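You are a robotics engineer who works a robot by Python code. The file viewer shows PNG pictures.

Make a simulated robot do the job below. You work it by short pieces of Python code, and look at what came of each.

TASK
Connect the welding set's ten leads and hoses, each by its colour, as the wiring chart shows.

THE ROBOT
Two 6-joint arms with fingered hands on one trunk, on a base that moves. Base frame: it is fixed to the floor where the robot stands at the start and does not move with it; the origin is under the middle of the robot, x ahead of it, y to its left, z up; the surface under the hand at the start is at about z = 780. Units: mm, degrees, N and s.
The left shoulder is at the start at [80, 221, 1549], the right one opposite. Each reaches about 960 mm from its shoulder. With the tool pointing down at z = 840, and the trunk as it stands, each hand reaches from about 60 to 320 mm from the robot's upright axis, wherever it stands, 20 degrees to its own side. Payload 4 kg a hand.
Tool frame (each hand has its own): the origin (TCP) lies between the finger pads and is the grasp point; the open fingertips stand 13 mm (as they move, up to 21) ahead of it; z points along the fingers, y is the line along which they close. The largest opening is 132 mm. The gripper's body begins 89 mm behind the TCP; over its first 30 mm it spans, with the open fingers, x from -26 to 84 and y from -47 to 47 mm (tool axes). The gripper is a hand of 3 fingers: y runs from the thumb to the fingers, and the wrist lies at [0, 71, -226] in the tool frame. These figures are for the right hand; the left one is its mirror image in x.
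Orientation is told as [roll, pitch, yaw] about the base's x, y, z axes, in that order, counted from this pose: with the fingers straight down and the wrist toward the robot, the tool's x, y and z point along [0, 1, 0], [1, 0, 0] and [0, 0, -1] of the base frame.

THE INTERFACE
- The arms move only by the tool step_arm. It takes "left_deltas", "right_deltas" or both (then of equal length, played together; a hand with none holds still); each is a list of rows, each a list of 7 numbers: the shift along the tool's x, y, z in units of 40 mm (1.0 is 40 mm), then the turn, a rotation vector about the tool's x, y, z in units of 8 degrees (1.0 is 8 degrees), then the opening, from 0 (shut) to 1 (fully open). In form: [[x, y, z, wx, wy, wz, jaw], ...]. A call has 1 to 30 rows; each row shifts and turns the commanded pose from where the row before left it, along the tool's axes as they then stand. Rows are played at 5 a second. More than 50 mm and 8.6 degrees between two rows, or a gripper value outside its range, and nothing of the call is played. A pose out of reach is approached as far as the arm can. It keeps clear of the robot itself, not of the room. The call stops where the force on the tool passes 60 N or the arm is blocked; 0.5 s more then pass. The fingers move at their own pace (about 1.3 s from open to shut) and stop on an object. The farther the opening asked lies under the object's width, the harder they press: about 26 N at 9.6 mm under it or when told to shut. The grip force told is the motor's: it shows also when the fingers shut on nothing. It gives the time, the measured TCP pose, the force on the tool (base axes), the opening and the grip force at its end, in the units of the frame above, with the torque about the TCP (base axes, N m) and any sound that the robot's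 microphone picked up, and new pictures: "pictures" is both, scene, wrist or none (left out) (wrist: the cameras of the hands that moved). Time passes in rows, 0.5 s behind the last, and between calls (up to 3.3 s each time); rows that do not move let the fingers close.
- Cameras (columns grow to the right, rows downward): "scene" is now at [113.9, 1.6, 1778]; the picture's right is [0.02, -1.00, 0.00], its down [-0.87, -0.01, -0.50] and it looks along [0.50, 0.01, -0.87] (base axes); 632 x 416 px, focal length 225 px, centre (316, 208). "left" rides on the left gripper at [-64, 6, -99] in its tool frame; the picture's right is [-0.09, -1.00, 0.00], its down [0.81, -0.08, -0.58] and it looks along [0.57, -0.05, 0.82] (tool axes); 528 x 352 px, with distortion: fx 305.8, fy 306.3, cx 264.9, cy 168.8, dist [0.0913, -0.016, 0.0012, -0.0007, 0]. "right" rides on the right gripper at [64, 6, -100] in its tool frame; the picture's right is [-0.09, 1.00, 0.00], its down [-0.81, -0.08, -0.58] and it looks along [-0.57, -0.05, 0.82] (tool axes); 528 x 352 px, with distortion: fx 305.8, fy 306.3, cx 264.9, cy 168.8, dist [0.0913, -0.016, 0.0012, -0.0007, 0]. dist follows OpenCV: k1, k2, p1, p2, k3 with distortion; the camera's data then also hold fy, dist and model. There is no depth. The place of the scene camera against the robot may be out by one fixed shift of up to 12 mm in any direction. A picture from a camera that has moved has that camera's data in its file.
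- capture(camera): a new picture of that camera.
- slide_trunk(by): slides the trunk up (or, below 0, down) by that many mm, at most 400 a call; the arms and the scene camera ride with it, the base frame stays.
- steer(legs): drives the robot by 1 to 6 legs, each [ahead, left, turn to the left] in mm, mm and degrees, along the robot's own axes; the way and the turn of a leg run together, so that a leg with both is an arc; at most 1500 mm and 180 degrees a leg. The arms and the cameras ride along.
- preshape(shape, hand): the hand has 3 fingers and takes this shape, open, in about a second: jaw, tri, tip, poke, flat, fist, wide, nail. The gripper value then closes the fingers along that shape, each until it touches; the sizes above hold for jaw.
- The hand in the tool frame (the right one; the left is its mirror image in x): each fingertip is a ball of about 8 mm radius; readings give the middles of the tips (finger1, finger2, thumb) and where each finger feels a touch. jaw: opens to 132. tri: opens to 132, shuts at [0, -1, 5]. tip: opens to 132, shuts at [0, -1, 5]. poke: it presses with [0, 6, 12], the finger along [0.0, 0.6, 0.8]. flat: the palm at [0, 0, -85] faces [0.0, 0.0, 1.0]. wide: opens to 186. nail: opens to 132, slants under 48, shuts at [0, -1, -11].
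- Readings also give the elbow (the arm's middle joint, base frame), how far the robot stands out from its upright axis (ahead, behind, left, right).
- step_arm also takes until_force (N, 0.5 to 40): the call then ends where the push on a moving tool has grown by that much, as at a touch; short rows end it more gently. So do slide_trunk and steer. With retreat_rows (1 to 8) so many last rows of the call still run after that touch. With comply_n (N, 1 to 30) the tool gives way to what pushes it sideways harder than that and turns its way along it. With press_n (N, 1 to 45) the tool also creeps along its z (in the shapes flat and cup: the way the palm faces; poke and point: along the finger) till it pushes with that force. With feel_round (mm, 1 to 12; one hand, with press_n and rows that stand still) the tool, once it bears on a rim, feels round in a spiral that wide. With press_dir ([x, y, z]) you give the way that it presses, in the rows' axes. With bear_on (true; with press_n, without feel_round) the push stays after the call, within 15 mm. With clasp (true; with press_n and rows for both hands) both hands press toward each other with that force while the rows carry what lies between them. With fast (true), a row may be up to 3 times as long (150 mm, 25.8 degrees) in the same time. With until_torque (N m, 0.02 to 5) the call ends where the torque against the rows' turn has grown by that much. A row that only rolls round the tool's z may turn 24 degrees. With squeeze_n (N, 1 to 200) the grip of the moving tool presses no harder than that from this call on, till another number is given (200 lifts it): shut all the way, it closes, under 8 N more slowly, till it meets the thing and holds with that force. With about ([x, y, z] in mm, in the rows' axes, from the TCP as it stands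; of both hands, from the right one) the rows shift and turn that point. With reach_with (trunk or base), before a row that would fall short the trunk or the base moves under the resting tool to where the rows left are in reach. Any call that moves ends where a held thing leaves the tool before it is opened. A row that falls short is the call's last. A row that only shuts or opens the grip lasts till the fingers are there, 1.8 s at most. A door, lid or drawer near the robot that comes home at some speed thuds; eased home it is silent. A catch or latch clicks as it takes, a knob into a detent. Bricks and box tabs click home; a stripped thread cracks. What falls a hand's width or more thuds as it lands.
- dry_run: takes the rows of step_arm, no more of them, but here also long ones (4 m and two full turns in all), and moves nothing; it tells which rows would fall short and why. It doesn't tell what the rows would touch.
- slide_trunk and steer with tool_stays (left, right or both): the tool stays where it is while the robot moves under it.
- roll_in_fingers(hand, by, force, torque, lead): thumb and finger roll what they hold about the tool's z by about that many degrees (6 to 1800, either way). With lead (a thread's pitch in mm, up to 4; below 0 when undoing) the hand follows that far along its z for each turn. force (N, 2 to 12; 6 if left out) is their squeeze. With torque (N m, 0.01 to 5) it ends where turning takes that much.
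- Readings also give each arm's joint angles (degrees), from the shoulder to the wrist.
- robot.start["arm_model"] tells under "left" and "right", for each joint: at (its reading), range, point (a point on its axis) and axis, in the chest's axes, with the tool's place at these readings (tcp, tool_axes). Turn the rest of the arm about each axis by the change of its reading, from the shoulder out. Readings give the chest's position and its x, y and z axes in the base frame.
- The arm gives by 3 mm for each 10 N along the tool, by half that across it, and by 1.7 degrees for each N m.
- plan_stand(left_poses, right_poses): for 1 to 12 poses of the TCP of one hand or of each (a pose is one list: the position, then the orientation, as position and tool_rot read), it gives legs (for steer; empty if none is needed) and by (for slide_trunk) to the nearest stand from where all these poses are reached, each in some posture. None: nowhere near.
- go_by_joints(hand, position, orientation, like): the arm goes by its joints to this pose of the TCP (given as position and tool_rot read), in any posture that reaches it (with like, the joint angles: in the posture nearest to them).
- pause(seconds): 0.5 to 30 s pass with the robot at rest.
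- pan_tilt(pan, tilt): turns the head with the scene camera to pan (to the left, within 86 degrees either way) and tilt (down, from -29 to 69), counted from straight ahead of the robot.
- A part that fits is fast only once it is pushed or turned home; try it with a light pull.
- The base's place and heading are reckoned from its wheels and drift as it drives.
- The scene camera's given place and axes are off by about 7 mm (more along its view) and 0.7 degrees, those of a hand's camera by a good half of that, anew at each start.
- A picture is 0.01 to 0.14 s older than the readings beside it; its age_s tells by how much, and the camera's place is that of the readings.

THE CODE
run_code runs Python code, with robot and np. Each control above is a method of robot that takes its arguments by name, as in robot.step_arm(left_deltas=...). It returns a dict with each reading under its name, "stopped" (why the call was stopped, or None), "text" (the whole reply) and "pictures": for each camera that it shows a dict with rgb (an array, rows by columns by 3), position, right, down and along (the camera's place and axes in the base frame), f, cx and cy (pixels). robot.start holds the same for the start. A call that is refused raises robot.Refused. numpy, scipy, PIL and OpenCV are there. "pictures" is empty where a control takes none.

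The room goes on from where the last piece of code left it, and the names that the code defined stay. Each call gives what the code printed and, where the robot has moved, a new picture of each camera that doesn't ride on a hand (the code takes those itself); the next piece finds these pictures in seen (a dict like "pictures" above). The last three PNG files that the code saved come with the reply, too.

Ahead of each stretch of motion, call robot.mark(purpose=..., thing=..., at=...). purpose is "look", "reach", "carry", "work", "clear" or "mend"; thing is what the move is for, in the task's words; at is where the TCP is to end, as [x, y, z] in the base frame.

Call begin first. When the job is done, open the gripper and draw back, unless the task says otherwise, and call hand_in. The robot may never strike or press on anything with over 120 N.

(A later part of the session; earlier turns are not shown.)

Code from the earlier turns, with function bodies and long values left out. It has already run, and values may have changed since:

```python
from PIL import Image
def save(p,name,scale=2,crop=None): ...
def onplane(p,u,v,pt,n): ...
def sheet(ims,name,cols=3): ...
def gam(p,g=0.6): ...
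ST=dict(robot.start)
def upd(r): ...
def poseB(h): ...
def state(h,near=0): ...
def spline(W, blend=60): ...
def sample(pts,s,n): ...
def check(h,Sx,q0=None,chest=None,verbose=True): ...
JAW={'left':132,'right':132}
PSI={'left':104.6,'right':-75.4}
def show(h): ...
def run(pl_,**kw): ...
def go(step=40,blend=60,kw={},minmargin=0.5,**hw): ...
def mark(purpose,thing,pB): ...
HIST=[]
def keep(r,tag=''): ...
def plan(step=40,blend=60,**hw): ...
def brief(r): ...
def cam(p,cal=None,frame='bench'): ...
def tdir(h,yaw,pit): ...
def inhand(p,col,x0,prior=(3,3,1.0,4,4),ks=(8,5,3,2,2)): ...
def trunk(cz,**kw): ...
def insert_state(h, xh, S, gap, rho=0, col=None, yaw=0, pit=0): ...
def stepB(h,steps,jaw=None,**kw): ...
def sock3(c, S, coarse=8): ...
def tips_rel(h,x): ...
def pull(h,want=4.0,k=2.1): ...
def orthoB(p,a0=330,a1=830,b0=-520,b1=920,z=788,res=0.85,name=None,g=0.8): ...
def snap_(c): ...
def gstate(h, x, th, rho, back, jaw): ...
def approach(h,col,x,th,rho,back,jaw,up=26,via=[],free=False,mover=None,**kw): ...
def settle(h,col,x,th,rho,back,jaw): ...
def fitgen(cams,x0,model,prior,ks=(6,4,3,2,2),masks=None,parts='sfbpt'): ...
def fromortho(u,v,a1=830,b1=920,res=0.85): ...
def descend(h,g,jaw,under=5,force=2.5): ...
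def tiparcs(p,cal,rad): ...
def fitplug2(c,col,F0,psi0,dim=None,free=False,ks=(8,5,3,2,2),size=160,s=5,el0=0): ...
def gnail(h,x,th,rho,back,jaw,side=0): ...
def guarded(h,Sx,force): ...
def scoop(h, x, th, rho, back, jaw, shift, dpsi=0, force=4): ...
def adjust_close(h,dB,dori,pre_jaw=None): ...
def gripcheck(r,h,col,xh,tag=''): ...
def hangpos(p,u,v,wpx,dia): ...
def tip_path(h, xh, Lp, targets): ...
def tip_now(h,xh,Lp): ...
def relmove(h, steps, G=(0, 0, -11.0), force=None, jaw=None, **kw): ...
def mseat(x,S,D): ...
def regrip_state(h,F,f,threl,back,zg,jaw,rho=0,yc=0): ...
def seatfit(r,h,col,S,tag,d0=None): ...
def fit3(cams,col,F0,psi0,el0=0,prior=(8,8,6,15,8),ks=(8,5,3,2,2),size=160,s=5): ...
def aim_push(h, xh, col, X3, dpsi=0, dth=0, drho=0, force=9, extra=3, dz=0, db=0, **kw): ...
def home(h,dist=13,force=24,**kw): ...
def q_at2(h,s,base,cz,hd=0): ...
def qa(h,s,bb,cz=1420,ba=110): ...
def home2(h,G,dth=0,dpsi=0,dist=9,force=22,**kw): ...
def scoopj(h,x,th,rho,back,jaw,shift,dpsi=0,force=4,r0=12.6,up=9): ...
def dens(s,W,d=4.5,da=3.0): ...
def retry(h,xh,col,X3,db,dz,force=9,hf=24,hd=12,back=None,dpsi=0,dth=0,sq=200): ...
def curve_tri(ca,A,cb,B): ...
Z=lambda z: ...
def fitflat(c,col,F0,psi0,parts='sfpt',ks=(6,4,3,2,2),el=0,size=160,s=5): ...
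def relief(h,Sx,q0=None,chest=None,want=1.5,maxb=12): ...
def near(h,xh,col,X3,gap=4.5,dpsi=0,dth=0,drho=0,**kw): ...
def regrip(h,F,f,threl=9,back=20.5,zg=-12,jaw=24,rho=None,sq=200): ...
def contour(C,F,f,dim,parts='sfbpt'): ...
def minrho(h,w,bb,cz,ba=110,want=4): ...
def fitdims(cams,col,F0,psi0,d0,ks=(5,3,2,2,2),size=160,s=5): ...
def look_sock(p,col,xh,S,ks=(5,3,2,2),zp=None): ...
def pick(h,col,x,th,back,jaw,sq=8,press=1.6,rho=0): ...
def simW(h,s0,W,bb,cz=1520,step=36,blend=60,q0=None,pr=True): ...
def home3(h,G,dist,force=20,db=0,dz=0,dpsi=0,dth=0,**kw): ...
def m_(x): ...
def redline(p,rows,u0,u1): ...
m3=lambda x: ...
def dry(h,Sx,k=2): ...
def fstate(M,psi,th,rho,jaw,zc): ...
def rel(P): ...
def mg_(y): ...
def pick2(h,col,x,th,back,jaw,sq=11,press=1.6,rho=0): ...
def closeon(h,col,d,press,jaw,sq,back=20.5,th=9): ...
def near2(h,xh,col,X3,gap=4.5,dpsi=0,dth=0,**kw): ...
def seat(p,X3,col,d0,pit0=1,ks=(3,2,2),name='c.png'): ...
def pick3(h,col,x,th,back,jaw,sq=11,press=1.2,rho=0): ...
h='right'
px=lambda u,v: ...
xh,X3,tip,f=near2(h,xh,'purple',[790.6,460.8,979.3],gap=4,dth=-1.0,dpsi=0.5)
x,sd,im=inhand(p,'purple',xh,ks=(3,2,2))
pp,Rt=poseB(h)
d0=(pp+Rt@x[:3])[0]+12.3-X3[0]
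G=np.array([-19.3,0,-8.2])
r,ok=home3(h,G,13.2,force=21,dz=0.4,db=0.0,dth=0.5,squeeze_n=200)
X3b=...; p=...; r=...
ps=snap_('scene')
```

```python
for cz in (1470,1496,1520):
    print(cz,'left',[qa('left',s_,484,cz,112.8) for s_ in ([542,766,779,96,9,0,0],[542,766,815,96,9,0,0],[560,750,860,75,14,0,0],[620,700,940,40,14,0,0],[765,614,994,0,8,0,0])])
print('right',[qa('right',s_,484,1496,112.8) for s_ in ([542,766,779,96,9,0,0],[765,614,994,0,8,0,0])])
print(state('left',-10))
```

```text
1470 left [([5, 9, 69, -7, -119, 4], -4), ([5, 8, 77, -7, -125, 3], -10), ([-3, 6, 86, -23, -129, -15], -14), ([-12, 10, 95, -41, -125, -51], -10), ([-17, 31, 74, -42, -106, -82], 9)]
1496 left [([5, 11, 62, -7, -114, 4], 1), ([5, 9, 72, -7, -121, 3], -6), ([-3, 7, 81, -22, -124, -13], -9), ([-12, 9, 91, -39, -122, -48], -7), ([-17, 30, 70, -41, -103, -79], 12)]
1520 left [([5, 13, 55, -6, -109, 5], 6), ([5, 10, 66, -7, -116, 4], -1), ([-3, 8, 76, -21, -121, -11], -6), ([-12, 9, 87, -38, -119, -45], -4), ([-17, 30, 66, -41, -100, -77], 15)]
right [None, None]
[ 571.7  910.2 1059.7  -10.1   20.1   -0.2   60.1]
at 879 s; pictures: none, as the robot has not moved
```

```python
for cz in (1535,1550,1565):
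    print(cz,'left',[qa('left',s_,484,cz,112.8) for s_ in ([542,766,776,96,9,0,0],[542,766,815,96,9,0,0],[765,614,994,0,8,0,0])])
    for rho in (0,10,-10):
        print('   rho',rho,[qa('left',s_[:5]+[rho,0],484,cz,112.8) for s_ in ([560,750,860,75,14],[620,700,940,40,14],[560,830,960,30,14])])
```

```text
1535 left [([5, 15, 48, -6, -104, 5], 11), ([5, 11, 61, -6, -113, 4], 2), ([-17, 30, 64, -41, -98, -75], 17)]
   rho 0 [([-3, 8, 73, -21, -118, -10], -3), ([-12, 9, 85, -37, -117, -43], -2), ([6, -4, 103, -43, -103, -69], 12)]
   rho 10 [([-4, 16, 60, -22, -123, -11], -8), ([-15, 14, 75, -43, -121, -44], -6), ([1, -1, 98, -52, -106, -68], 9)]
   rho -10 [([-2, 2, 82, -18, -111, -9], 4), ([-9, 4, 92, -30, -111, -42], 4), ([12, -6, 107, -33, -98, -71], 17)]
1550 left [([5, 18, 42, -6, -100, 6], 15), ([5, 12, 57, -6, -110, 5], 5), ([-17, 30, 61, -40, -96, -73], 19)]
   rho 0 [([-3, 9, 69, -20, -115, -9], 0), ([-12, 9, 82, -36, -115, -41], 0), ([6, -4, 101, -42, -101, -68], 14)]
   rho 10 [([-4, 17, 55, -22, -120, -9], -5), ([-15, 15, 72, -42, -119, -42], -4), ([1, -1, 95, -51, -105, -66], 10)]
   rho -10 [([-2, 2, 79, -18, -109, -8], 6), ([-9, 5, 90, -30, -109, -41], 6), ([12, -6, 104, -33, -96, -70], 19)]
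1565 left [([5, 21, 33, -6, -95, 6], 18), ([5, 14, 52, -6, -106, 5], 9), ([-17, 31, 58, -40, -94, -71], 21)]
   rho 0 [([-3, 10, 65, -20, -113, -8], 2), ([-12, 10, 79, -36, -113, -40], 2), ([6, -4, 98, -42, -99, -66], 16)]
   rho 10 [([-4, 18, 50, -21, -116, -8], -1), ([-15, 15, 69, -41, -117, -39], -2), ([1, -1, 93, -51, -103, -64], 12)]
   rho -10 [([-2, 3, 75, -18, -106, -7], 9), ([-9, 5, 87, -29, -107, -40], 8), ([12, -6, 102, -33, -94, -69], 21)]
at 879 s; pictures: none, as the robot has not moved
```

```python
mark('clear','purple plug in the power source',[600,130,1090])
r=stepB('right',[[0.3,0,0]],jaw=30,pictures='none')
trunk(ST['chest position'][2]+60);show('right');show('left')
for h_ in PSI: PSI[h_]=state(h_,PSI[h_])[3]
h='left';x=np.array([540,786,789.5,96]);g=gnail(h,x,9,0,21,30);g2=g.copy();g2[2]+=30
WR=[[700,420,1070,3,16,0,40],[620,250,1100,8,20,0,55],[590,100,1110,10,22,0,60]]
WL=[[565,845,990,28,14,-5,45],[548,780,868,82,10,-7,32],g2]
pl_=plan(40,50,left=WL,right=WR)
for h_ in pl_: check(h_,pl_[h_][0]);print(dry(h_,pl_[h_][0]))
```

```text
stopped: None t 880.5
right state [770.1 460.2 969.9   1.1   6.9  -0.1  30.2] F [ 0.8  0.9 -0.7] M [0.01, 0.0, -0.01] grip 0.0 q [ -26.5   40.5   49.1  -39.3 -100.6  -65.8]
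   touch None
stopped: None t 881.8
chest [238.8, 432.7, 1554.6]
right state [ 769.5  460.6 1028.8    1.1    6.9   -0.1   30.2] F [-0.6  0.   0.2] M [-0.01, 0.02, 0.03] grip 0.1 q [ -26.5   40.4   49.6  -39.3 -100.9  -66. ]
left state [ 572.1  910.5 1117.6  -10.1   20.1   -0.2   60.1] F [0.4 0.  1.3] M [0.0, -0.01, 0.0] grip 0.1 q [  28.    -2.6  125.5  -20.3  -83.4 -125.4]
left rows 18 ik err 0.0 min margin 2.2 at 13 [   5.3    3.8   79.8  -19.2 -112.8  -16.6] end [   5.2   14.4   52.5   -6.6 -107.4    4.6] clear [217.3 181.6 208.7 237.9 125.2 419.9 282.9]
every row is in reach
True
right rows 18 ik err 0.0 min margin 8.5 at 4 [ -25.4   18.    91.4  -44.7 -106.5  -76.9] end [  18.5   -4.   124.4  -25.4  -83.  -116.2] clear [ 19.2  52.8  78.7   5.7  95.6 333.6 217.4]
every row is in reach
True
at 882 s; pictures: scene
```

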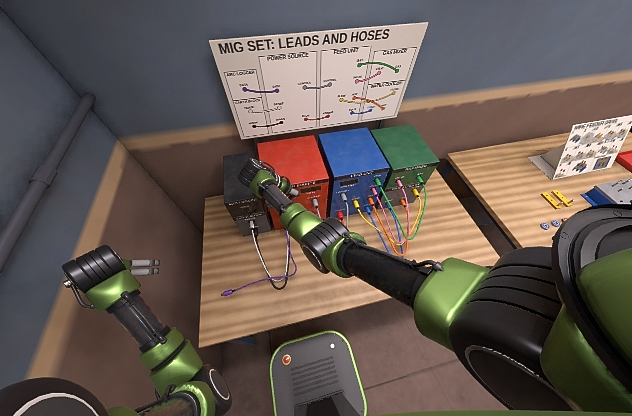

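```python
WR=[[700,420,1070,3,16,0,40],[620,250,1115,8,20,0,90],[580,100,1130,10,22,0,132]]
mark('reach','free purple plug',g)
r=go(step=40,blend=50,left=WL,right=WR,kw=dict(pictures='wrist'))
p=keep(r,'purple2 above')['left'];save(p,'l.png',2);c=cam(p)
x,im=fitplug2(c,'purple',x[:2],x[3],ks=(12,8,5,3,2,2),size=150);print(x)
x4,im2=fitflat(c,'purple',x[:2],x[3],size=150);print(x4);sheet([im,im2],'z.png',2);tips_rel(h,x4)
```

```text
left rows 18 ik err 0.0 min margin 2.2 at 13 [   5.3    3.8   79.8  -19.2 -112.8  -16.6] end [   5.2   14.4   52.5   -6.6 -107.4    4.6] clear [217.3 181.6 208.7 237.9 125.2 419.9 282.9]
right rows 18 ik err 0.0 min margin 8.3 at 4 [ -25.4   17.9   91.9  -44.8 -106.7  -77.2] end [  19.1   -3.9  128.   -24.9  -86.1 -118.2] clear [ 19.3  52.9  78.8   5.7  95.7 333.7 217.5]
stopped: None t 886.8
left state [542.  765.1 809.7  95.9   9.3   0.1  31.4] F [ 0.1  0.5 -0.1] M [-0.03, -0.01, 0.0] grip 0.0 q [   5.1   13.6   54.2   -6.8 -108.1    4.8]
right state [ 579.2  100.8 1131.4   10.    21.9    0.   131.8] F [-0.3  0.9  0.3] M [0.04, 0.02, -0.01] grip 0.1 q [  19.    -4.3  129.1  -25.   -86.8 -118.3]
[537.7 779.6 789.5  96.4  -0.9]
[537.8 779.5 789.5  96.2]
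   along -28.1 side -24.7 up 30.0
   along -5.1 side -26.2 up 32.9
   along -16.8 side 21.7 up 32.2
at 887 s; pictures: scene, l.png, z.png
```

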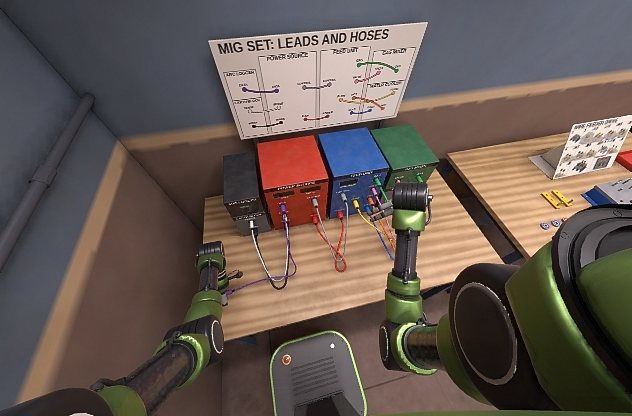

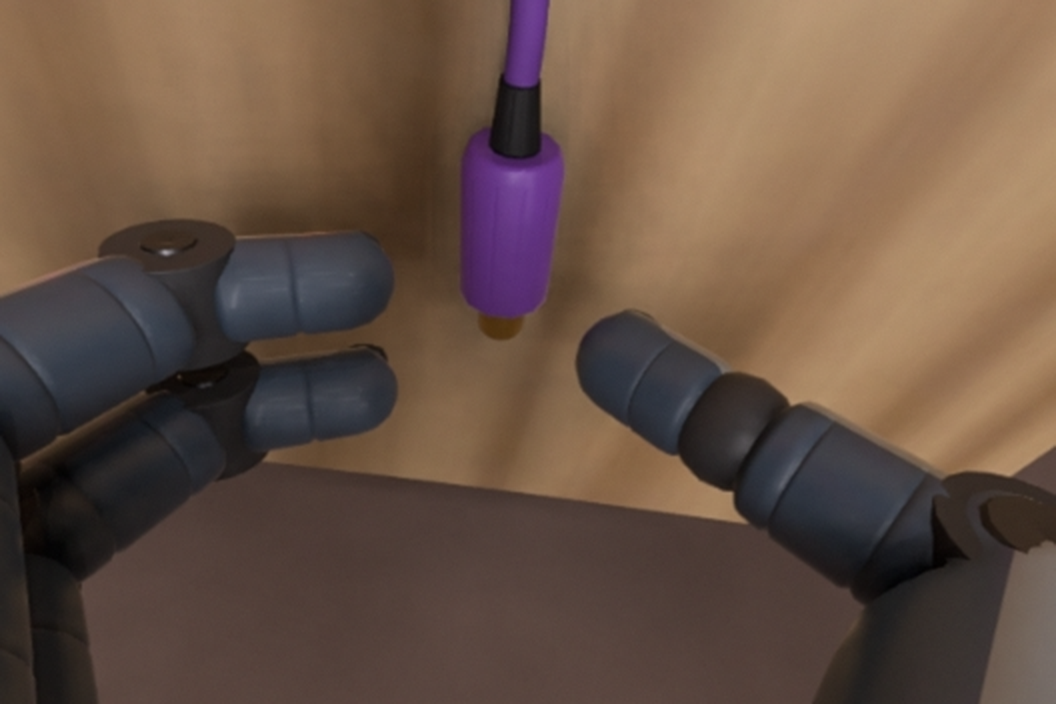

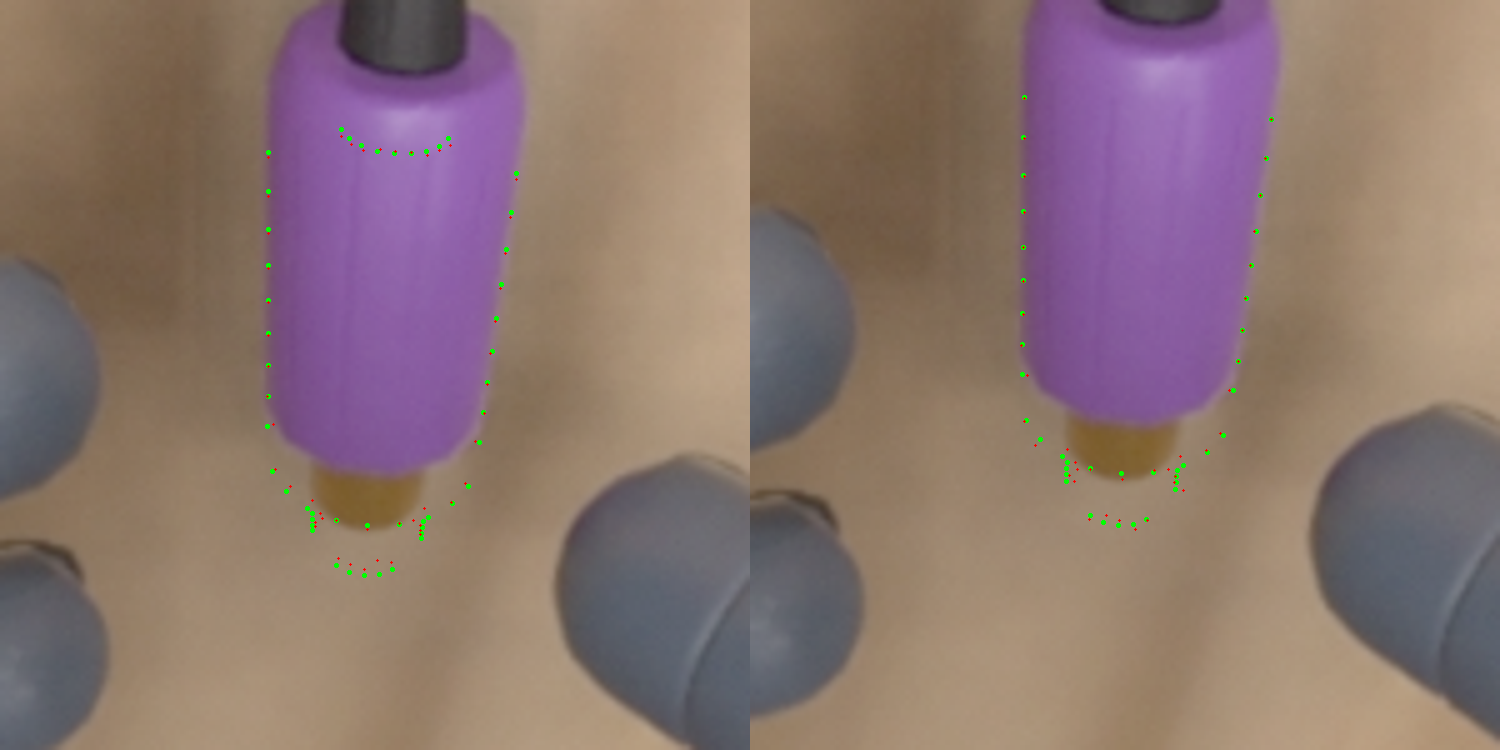

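```python
x,im=fitplug2(c,'purple',[538.5,773],96.3,ks=(5,3,2,2),size=150);print(x)
x4,im2=fitflat(c,'purple',x[:2],x[3],ks=(4,3,2,2),size=150);print(x4);sheet([im,im2],'z.png',2)
ps=snap_('scene');cs=cam(ps)
old=[q for q in HIST if q.get('hand')=='left' and q.get('tag')=='cap'];
cc=cam(HIST[252]);X0=onplane(cc,180,559-352,[790,0,0],[1,0,0]);X3l,gd,X,rr,ob=sock3(cc,X0);print('logger DATA in an earlier hand picture',X3l,X,gd)
SL=np.array([789.5,612,1005.]);gi=insert_state(h,[20,0,-9,0,7.5],SL,30,0,pit=0.3)
g=gnail(h,x4,9,0,21,30);g[6]=0
WG=[[543,752,812,90,11,-3,0],[575,735,880,62,15,-7,0],[645,685,955,30,14,-5,0],[708,625,992,5,9,0,0],gi]
Sx=sample(*spline(np.vstack([g,WG]),50),18);check(h,Sx)
```

```text
[538.6 773.5 789.5  96.   -0.8]
[538.6 773.5 789.5  95.9]
logger DATA in an earlier hand picture [ 793.4  613.9 1000.3] [ 790.   615.4 1002.1] 1.0
left rows 18 ik err 0.0 min margin 5.5 at 5 [  -4.3    5.5   75.5  -22.6 -109.5  -15.6] end [-16.5  27.   65.8 -40.5 -97.1 -74.1] clear [ 40.3  57.4 102.5  29.1  74.  369.8 230.1]
at 887 s; pictures: z.png
```

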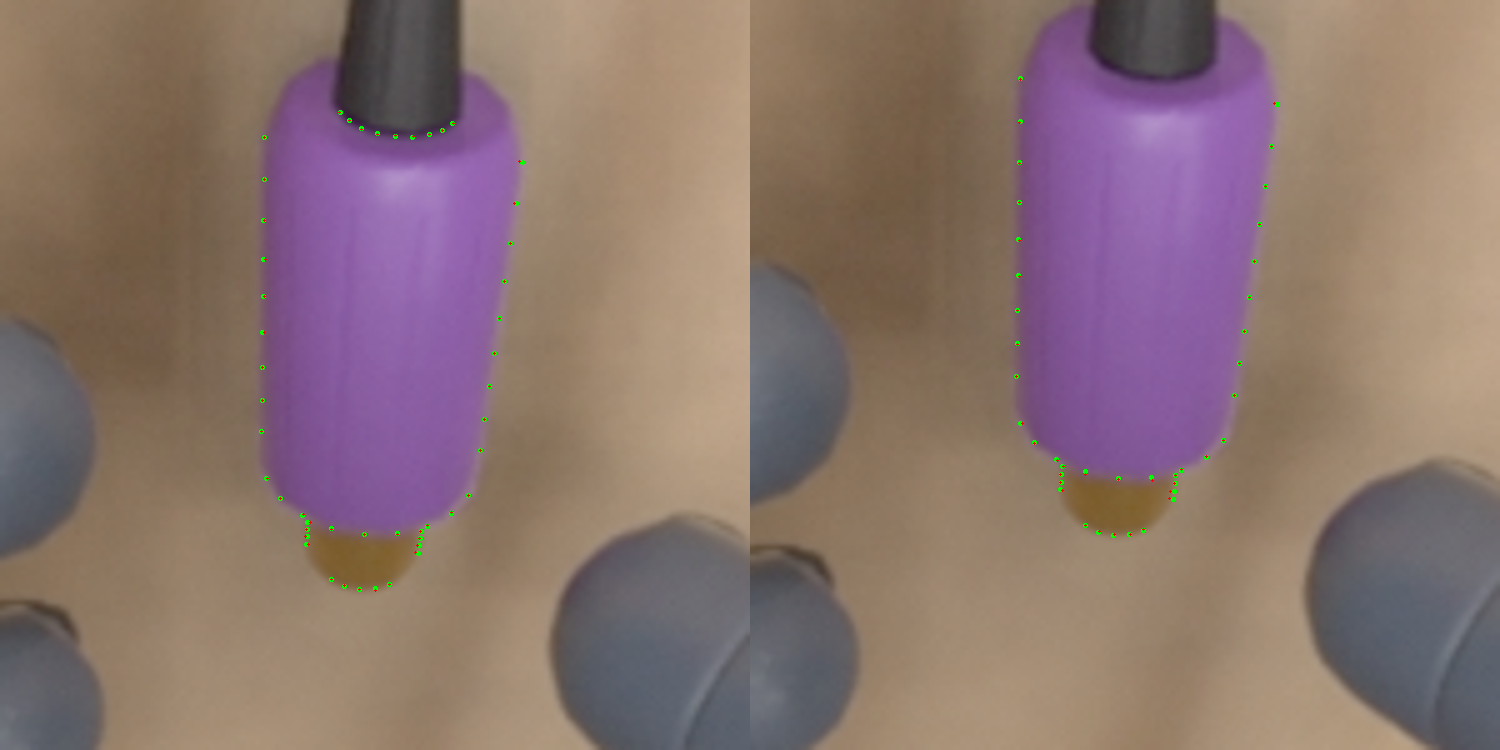

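```python
xh=pick3(h,'purple',x4,9,21,30)
```

```text
left rows 12 ik err 0.0 min margin 8.7 at 0 [   4.9   15.2   50.5   -6.5 -106.3    5.1] end [  3.8  19.7  37.6  -5.5 -97.8   6.7] clear [216.3 180.5 209.  237.  123.8 394.1 266.6]
stopped: stopped in row 12 (left hand): the force on the tool changed by as much as was asked; the commanded pose now lies on the row's line, as far along as the tool got t 889.9
   stopped in row 12 (left hand): the force on the tool changed by as much as was asked; the commanded pose now lies on the row's line, as far along as the tool got
left state [541.3 755.2 780.4  95.9   8.7  -0.2  30.9] F [-1.   0.   2.3] M [-0.04, -0.02, -0.02] grip 0.1 q [  4.1  17.6  41.8  -5.4 -99.6   6.4]
   touch [[-15.8, 17.9, -3.6], None, [-5.1, -24.1, -1.1]]
[537.9 777.5 789.5  95.5]
   along -35.5 side -23.5 up 0.9
   along -12.4 side -24.7 up 3.6
   along -24.8 side 23.1 up 2.7
tip heights [790.4 793.1 792.2]
stopped: stopped in row 4 (left hand): the held thing left the tool; the commanded pose is now the measured one t 891.0
   stopped in row 4 (left hand): the held thing left the tool; the commanded pose is now the measured one
left state [541.6 757.2 778.   96.    8.9  -0.2  20. ] F [-0.1  0.6  0.4] M [-0.0, 0.01, 0.0] grip 11.3 q [  4.5  17.7  41.3  -5.6 -99.1   6.1]
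   touch [[-11.3, 10.1, -12.0], [11.5, 10.6, -12.4], [-0.7, -9.0, -13.7]] tips [[-11.9, 16.9, -11.9], [12.0, 17.1, -12.5], [-0.8, -16.0, -15.0]] front 672.6
inhand [ 17.8   0.4 -10.1   0.3  10.6] [[-11.9, 16.9, -11.9], [12.0, 17.1, -12.5], [-0.8, -16.0, -15.0]]
at 891 s; pictures: scene, z2.png
```

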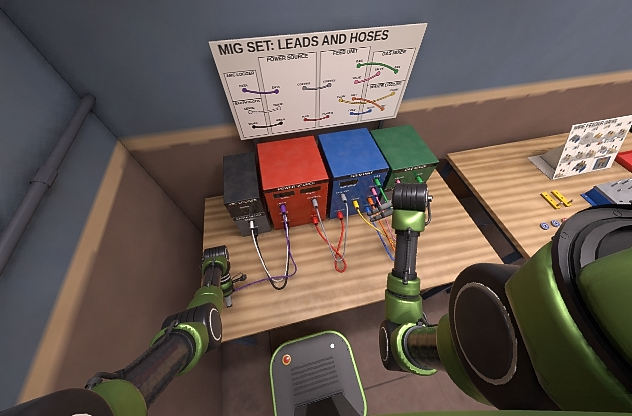

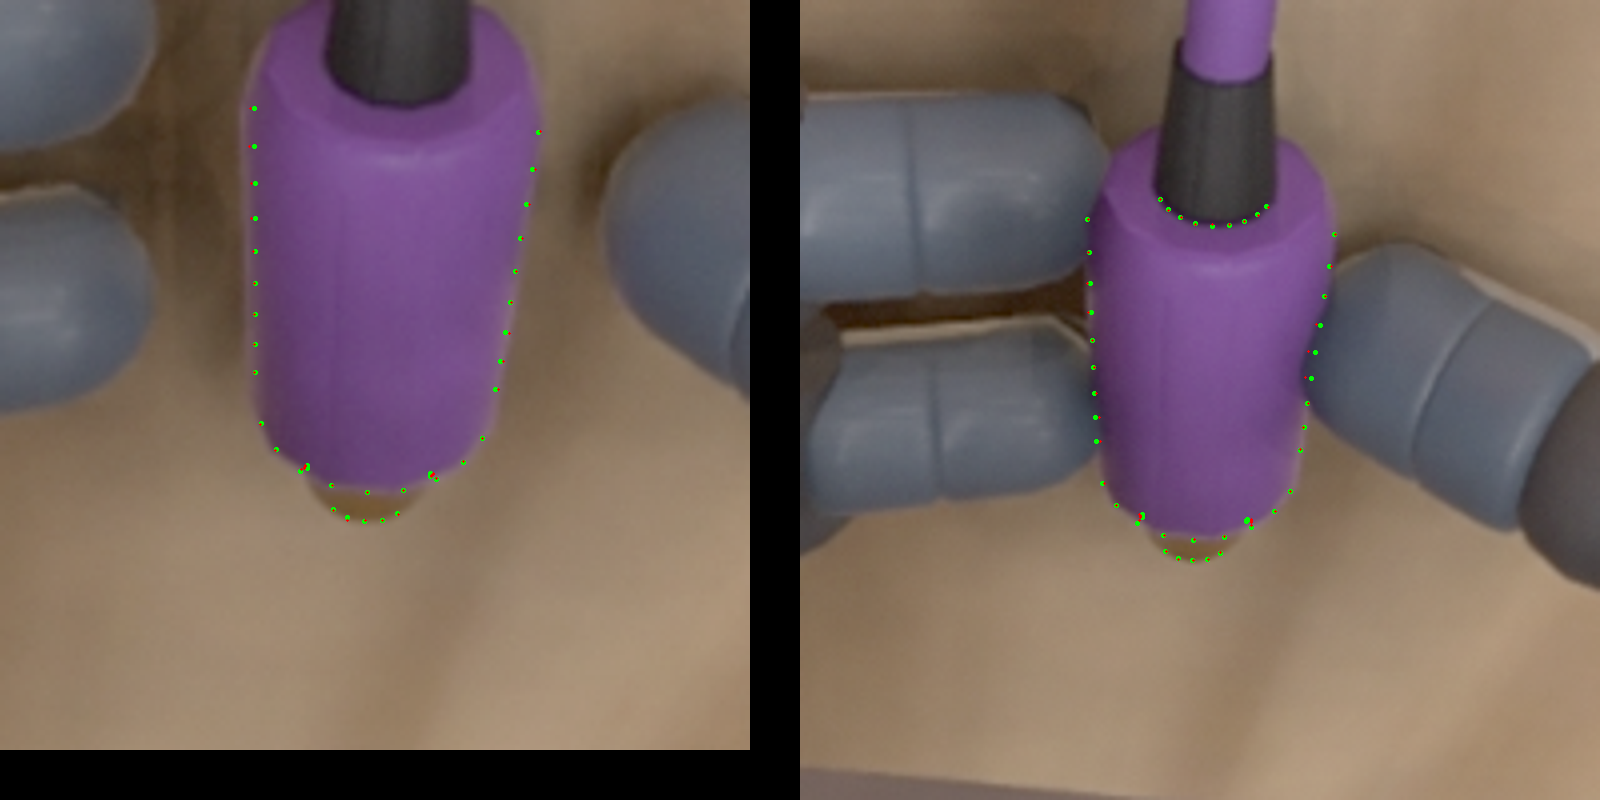

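```python
SL=np.array([790.,611.5,1003.5]);xe=np.array([18.5,0.2,-9.5,0.3,8.0])
gi=insert_state(h,xe,SL,12.3+18,0,pit=0.3);print(gi)
WG=[[544,754,812,90,11,-3,0],[575,736,880,62,15,-7,0],[645,685,955,30,14,-5,0],[706,625,990,5,9,0,0],gi]
pl_=plan(30,50,left=WG);check(h,pl_[h][0]);assert dry(h,pl_[h][0]);Sx,rows=pl_[h]
mark('carry','purple data lead plug to the arc logger DATA socket',gi)
r=upd(robot.step_arm(left_deltas=list(rows),squeeze_n=11,pictures='both'));JAW[h]=0;PSI[h]=state(h,0)[3];brief(r);show(h)
V=keep(r,'purple2 pre');save(V['left'],'l.png',2)
xh,X3,tip,f=look_sock(V['left'],'purple',xe,SL,ks=(4,3,2,2))
```

```text
[742.8 611.6 991.4   0.3   8.3  -0.    0. ]
left rows 21 ik err 0.0 min margin 5.9 at 8 [  -6.3    5.5   79.5  -27.2 -109.1  -25.4] end [-16.6  27.2  64.7 -40.5 -96.3 -72.9] clear [ 38.5  55.8 101.2  27.2  72.1 370.3 229.8]
every row is in reach
stopped: None t 896.5
left state [741.8 612.9 993.8   0.1   8.3  -0.1  17.4] F [ 0.4  0.7 -1.2] M [0.05, 0.01, 0.02] grip 7.4 q [-16.6  25.7  67.7 -40.6 -97.2 -73.8]
inhand [18.3  0.6 -8.8  0.4  8.5] | socket [ 790.   610.9 1002.3] by size [ 791.8  610.8 1001.1] good 0.85 | tip [ 770.3  612.1 1004.7] dir [-0.3 -0.2] | miss [19.7 -1.2 -2.4] [21.5 -1.2 -3.5]
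at 897 s; pictures: scene, l.png, z.png
```

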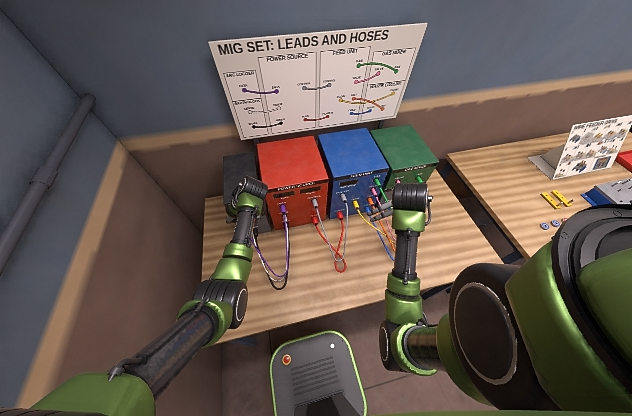

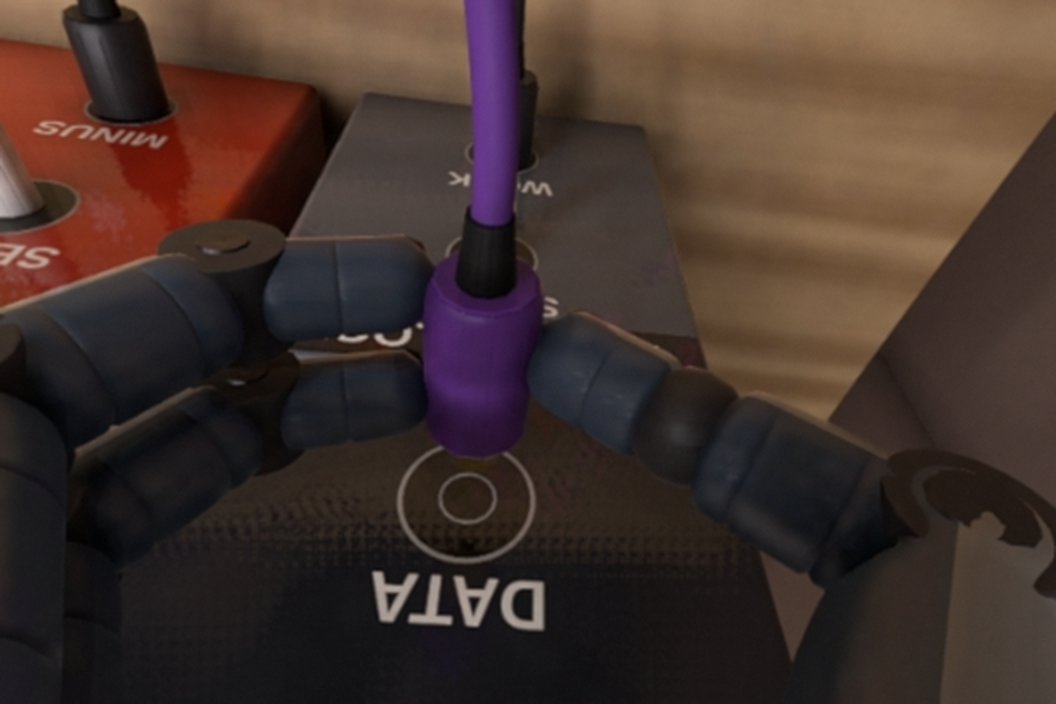

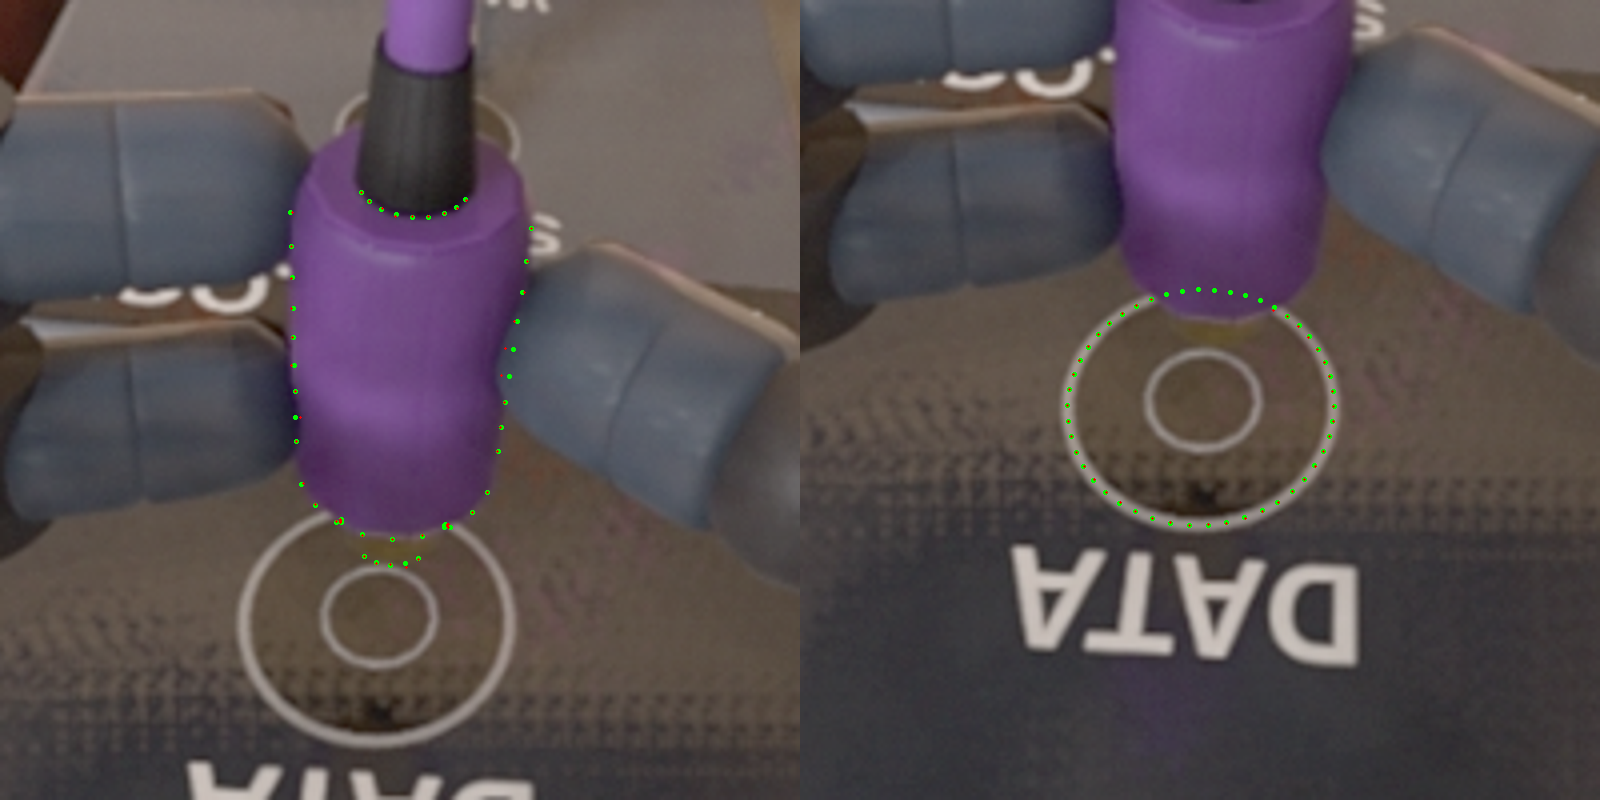

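```python
mark('work','purple plug into the arc logger DATA socket',X3-[19,0,12])
xh,X3,tip,f=near2(h,xh,'purple',[791.3,610.8,1001.9],gap=4,dth=0.3,dpsi=0.3)
```

```text
stopped: None t 897.6
left state [756.9 612.  989.    0.7   8.8  -0.2  17.4] F [ 0.2 -0.9 -0.6] M [-0.01, -0.03, -0.01] grip 7.6 q [-16.3  28.4  62.7 -40.5 -95.3 -71.8]
   touch [[-10.9, 9.1, -10.7], [11.9, 11.3, -11.1], [0.2, -8.8, -13.3]] tips [[-12.1, 17.0, -10.2], [12.5, 17.5, -10.7], [0.2, -16.0, -14.3]] front 782.6
inhand [18.2  0.7 -9.1  0.6  8.3] | socket [ 791.3  611.7 1001. ] by size [ 792.4  611.6 1000.2] good 0.77 | tip [ 786.3  611.6 1000.7] dir [0.1 0.5] | miss [5.  0.1 0.3] [ 6.1  0.1 -0.4]
at 898 s; pictures: scene, z.png, c.png
```

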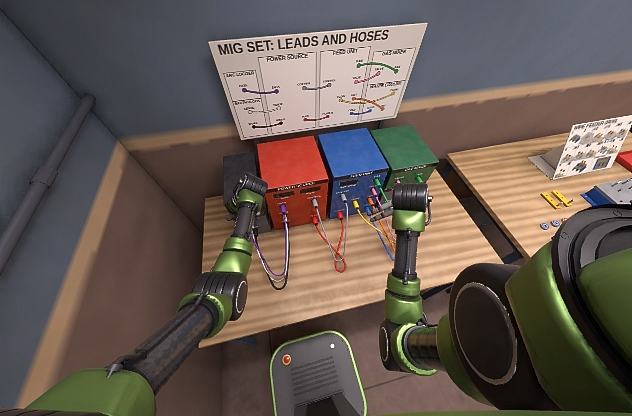

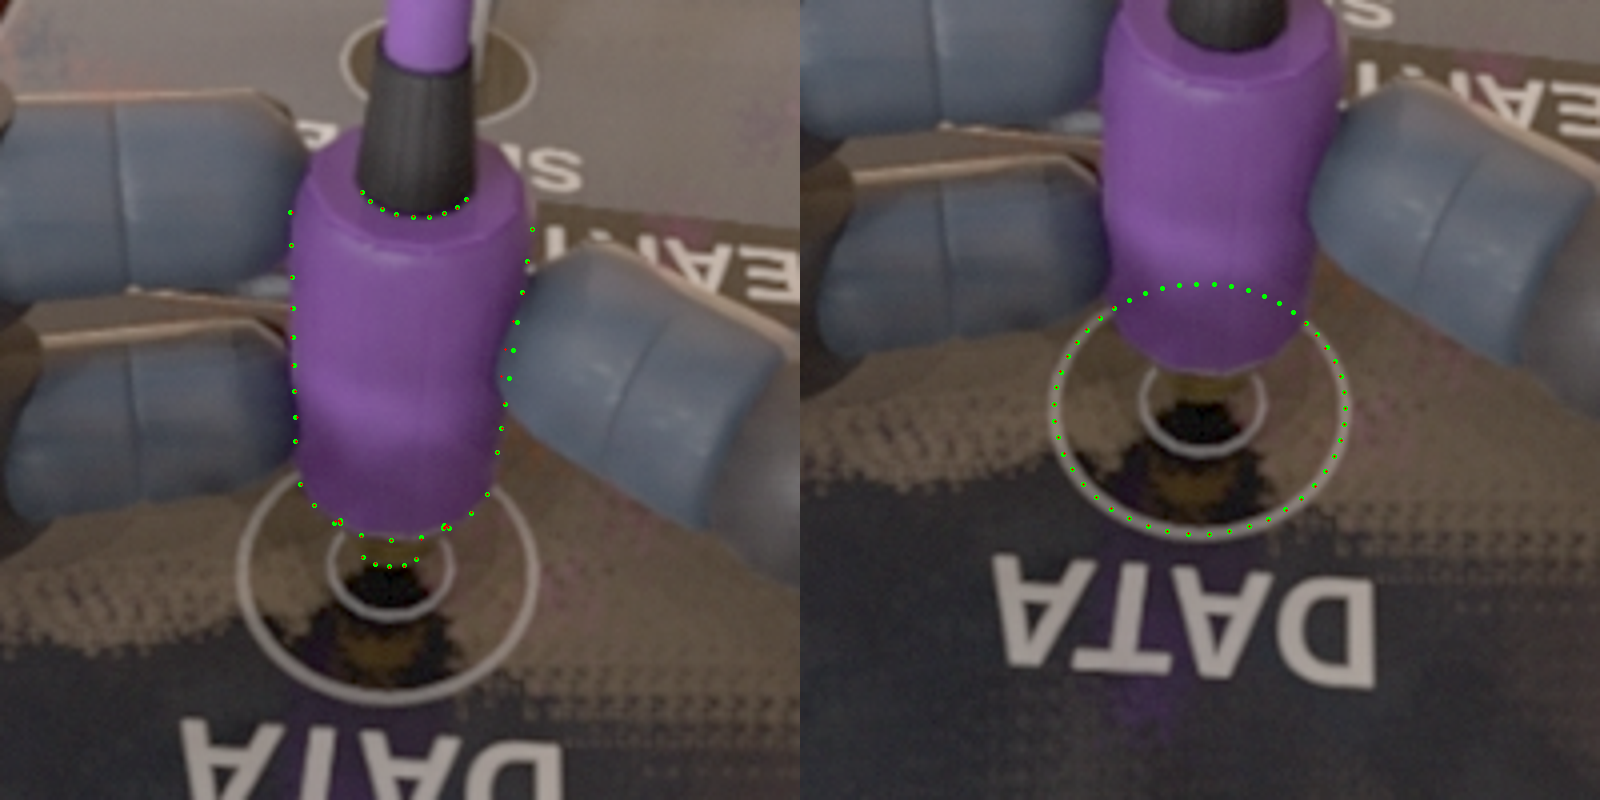

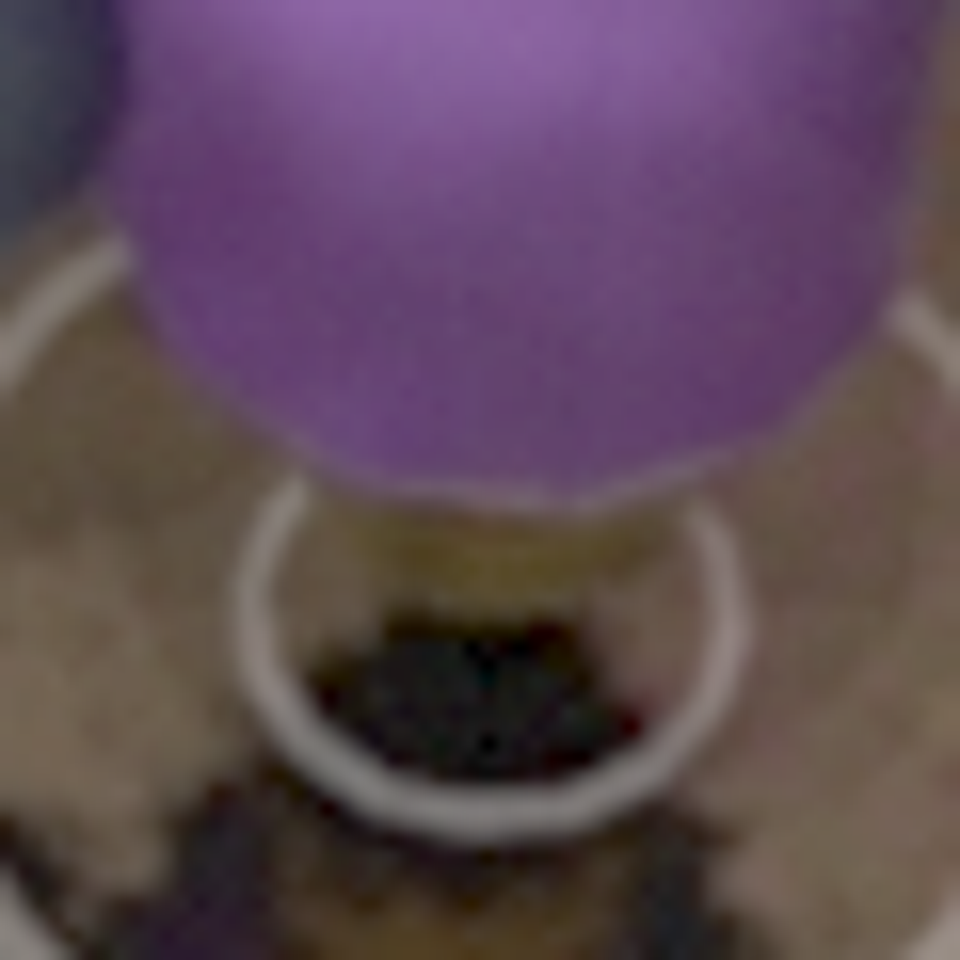

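```python
G=np.array(xh[:3])+tdir(h,xh[3],xh[4])*12.3
r=relmove(h,[[1.6,0.15,0,0,0,0]]+[[1.6,0,0,0,0,0]]*10,G,6)
p=keep(r,'purple2 push')[h]
x,sd,im=inhand(p,'purple',xh,ks=(3,2,2));print(x)
pp,Rt=poseB(h);d0=(pp+Rt@x[:3])[0]+12.3-X3[0];print('depth by hand',d0)
xs,X3b=seat(p,X3,'purple',d0)
```

```text
stopped: stopped in row 10 (left hand): the force on the tool changed by as much as was asked; the commanded pose now lies on the row's line, as far along as the tool got t 900.1
   stopped in row 10 (left hand): the force on the tool changed by as much as was asked; the commanded pose now lies on the row's line, as far along as the tool got
left state [768.4 612.4 990.1   0.7   8.8  -0.2  17.2] F [-0.7 -0.4 -0.4] M [0.04, 0.0, -0.01] grip 11.1 q [-16.   30.7  59.1 -40.4 -93.9 -71.3]
   touch [[-10.8, 9.5, -11.5], [11.6, 11.1, -11.5], [0.0, -9.0, -13.6]] tips [[-11.9, 15.7, -11.0], [12.5, 17.5, -10.7], [0.1, -14.8, -14.5]] front 794.7
[18.2  0.7 -9.1  0.8  8.7]
depth by hand 4.874849765938279
socket [ 791.9  611.6 1000.4] 0.56 depth,yaw,pitch [ 6.3 -0.4 -0.7 -0.1  0.1]
at 900 s; pictures: scene, c.png
```

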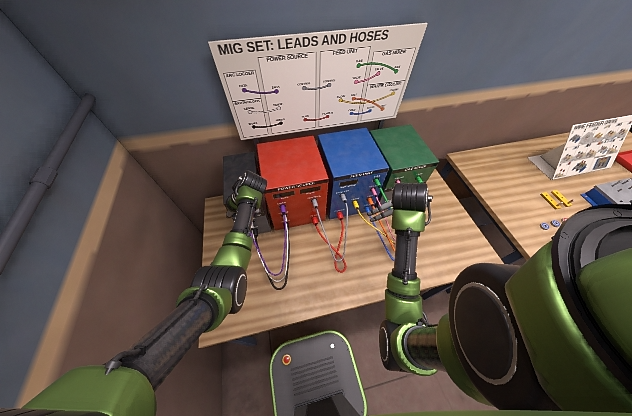

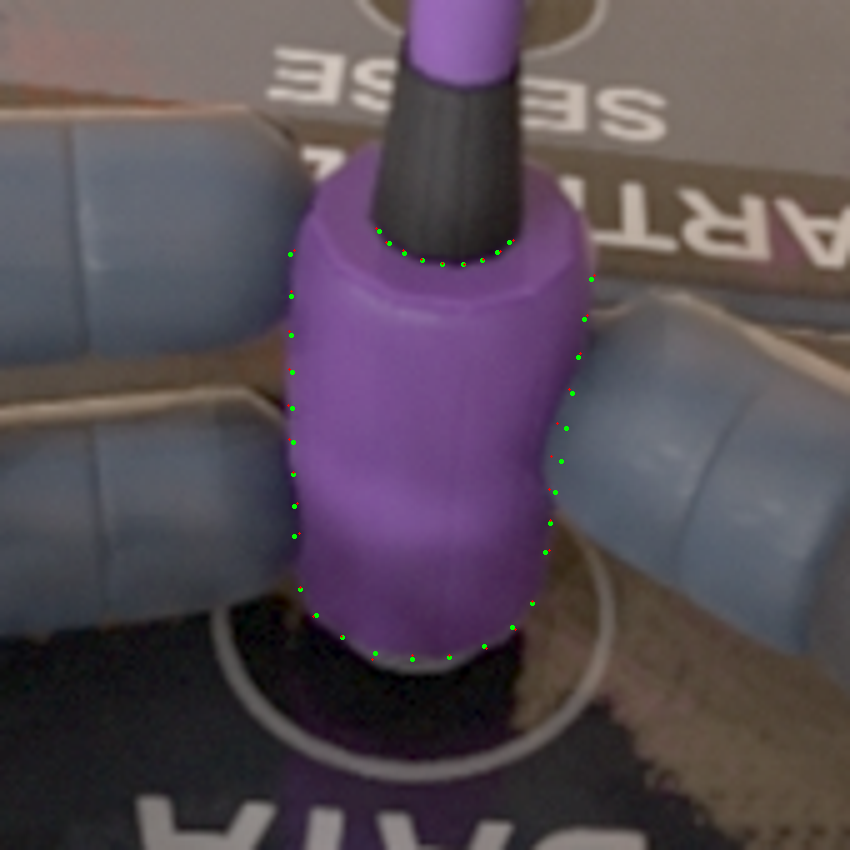

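```python
G=np.array([18.2,0.7,-9.1])
r,ok=home3(h,G,13.8,force=21,dz=0.0,db=0.0,squeeze_n=200)
p=keep(r,'purple2 home')[h]
xs,X3b=seat(p,X3b,'purple',12)
if ok:
    mark('work','light pull on the purple plug',state(h))
    r=pull(h,4.6,2.0);p=keep(r,'purple2 pull')[h]
    xs,X3b=seat(p,X3b,'purple',12.4)
```

```text
stopped: None t 902.6
   heard: snap
left state [775.7 611.9 986.5   0.3   8.3   0.   16.6] F [-16.1  -1.2   0.9] M [0.02, -0.28, -0.22] grip 26.3 q [-15.7  33.   54.6 -40.4 -92.3 -70.7]
   touch [[-11.1, 11.2, -12.0], [11.5, 12.2, -11.9], [0.3, -8.2, -14.3]] tips [[-11.9, 15.7, -11.0], [12.5, 16.0, -10.8], [0.6, -14.3, -15.0]] front 802.6
   snapped True
socket [791.6 610.9 999.7] 0.46 depth,yaw,pitch [12.4 -0.3  0.7 -0.2 -0. ]
stopped: None t 904.1
left state [775.4 612.7 988.    0.6   8.7  -0.   16.5] F [ 4.5 -0.8 -2.3] M [0.08, 0.05, -0.05] grip 26.3 q [-15.9  31.6  57.5 -40.5 -93.3 -71.1]
   touch [[-11.2, 10.2, -11.7], [11.4, 11.4, -11.3], [0.3, -8.0, -14.0]]
   pull 4.5 N; moved -0.3
socket [ 791.7  611.3 1000.3] 0.46 depth,yaw,pitch [12.5 -0.2  0.2 -0.2  0. ]
at 904 s; pictures: scene, c.png
```

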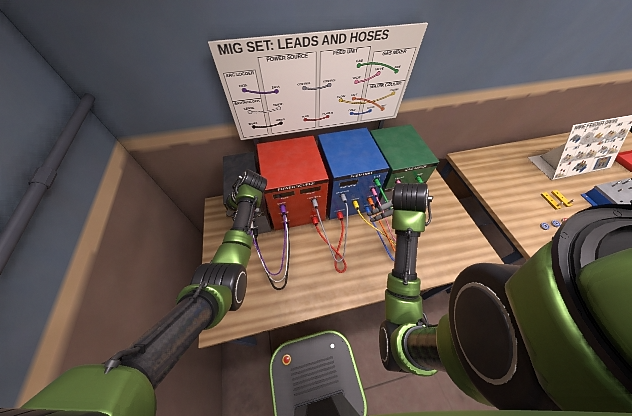

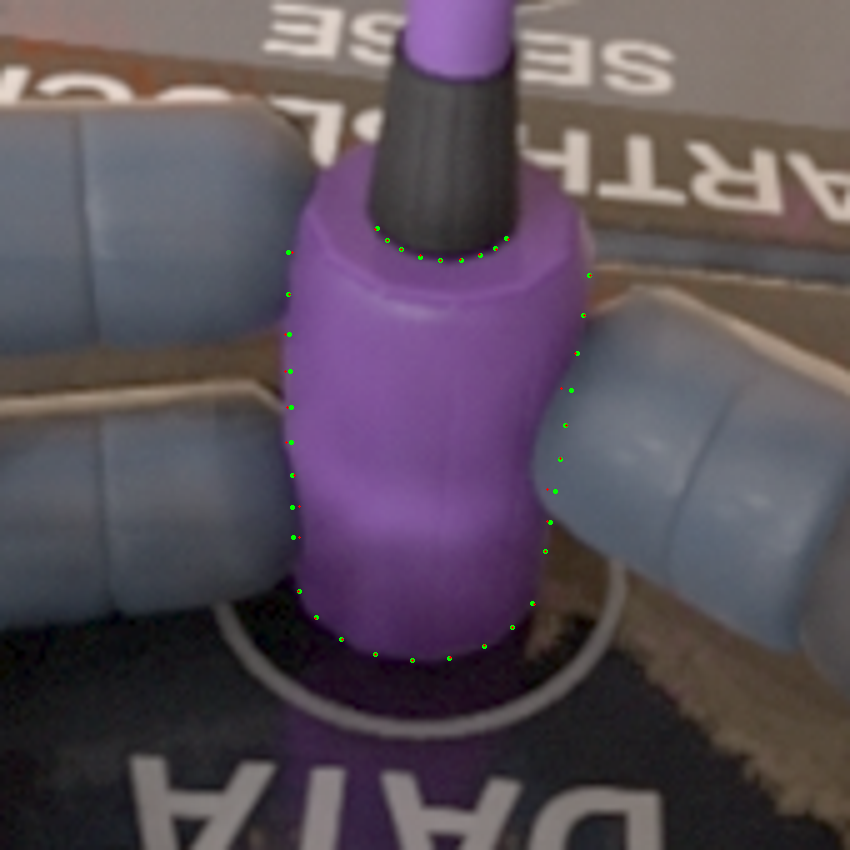

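```python
mark('clear','purple plug in the arc logger',[570,740,1135])
r=stepB('left',[[1.0,0,0]],jaw=30,pictures='none')
s=state('left',0)
WL=[[s[0]-8,s[1],s[2]+38,0,12,0,30],[680,660,1090,-10,20,0,70],[570,740,1135,-28,28,0,132]]
pl_=plan(42,45,left=WL);Q,e,mg=check('left',pl_['left'][0]);assert e<2 and mg>1 and dry('left',pl_['left'][0])
r=run(pl_,pictures='none')
ps=snap_('scene');pl=snap_('left');pr=snap_('right')
save(gam(ps,.75),'s.png',5,crop=(195,15,465,305))
for q,n in ((pl,'l.png'),(pr,'r.png')):
    Image.fromarray(gam(q,.7)['rgb'][::-1,::-1]).resize((1320,880),Image.LANCZOS).save(n)
```

```text
stopped: None t 905.0
left state [772.9 612.1 990.1   0.7   8.6  -0.1  23.9] F [-0.3  0.  -0.1] M [-0.01, -0.0, 0.0] grip 0.1 q [-15.9  31.6  57.5 -40.4 -93.5 -71.1]
   touch None
left rows 9 ik err 0.0 min margin 11.2 at 8 [   6.5  -13.7  135.8  -19.5  -78.6 -117.8] end [   6.5  -13.7  135.8  -19.5  -78.6 -117.8] clear [ 23.7  44.1  76.4  -0.7  66.2 353.5 214.6]
every row is in reach
stopped: None t 907.6
left state [ 571.3  741.8 1135.2  -28.1   28.1   -0.1  132.1] F [0.1 0.4 0.3] M [0.01, -0.04, 0.02] grip 0.1 q [   6.7  -14.   136.4  -19.4  -78.5 -118. ]
at 908 s; pictures: scene, s.png, l.png, r.png
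```

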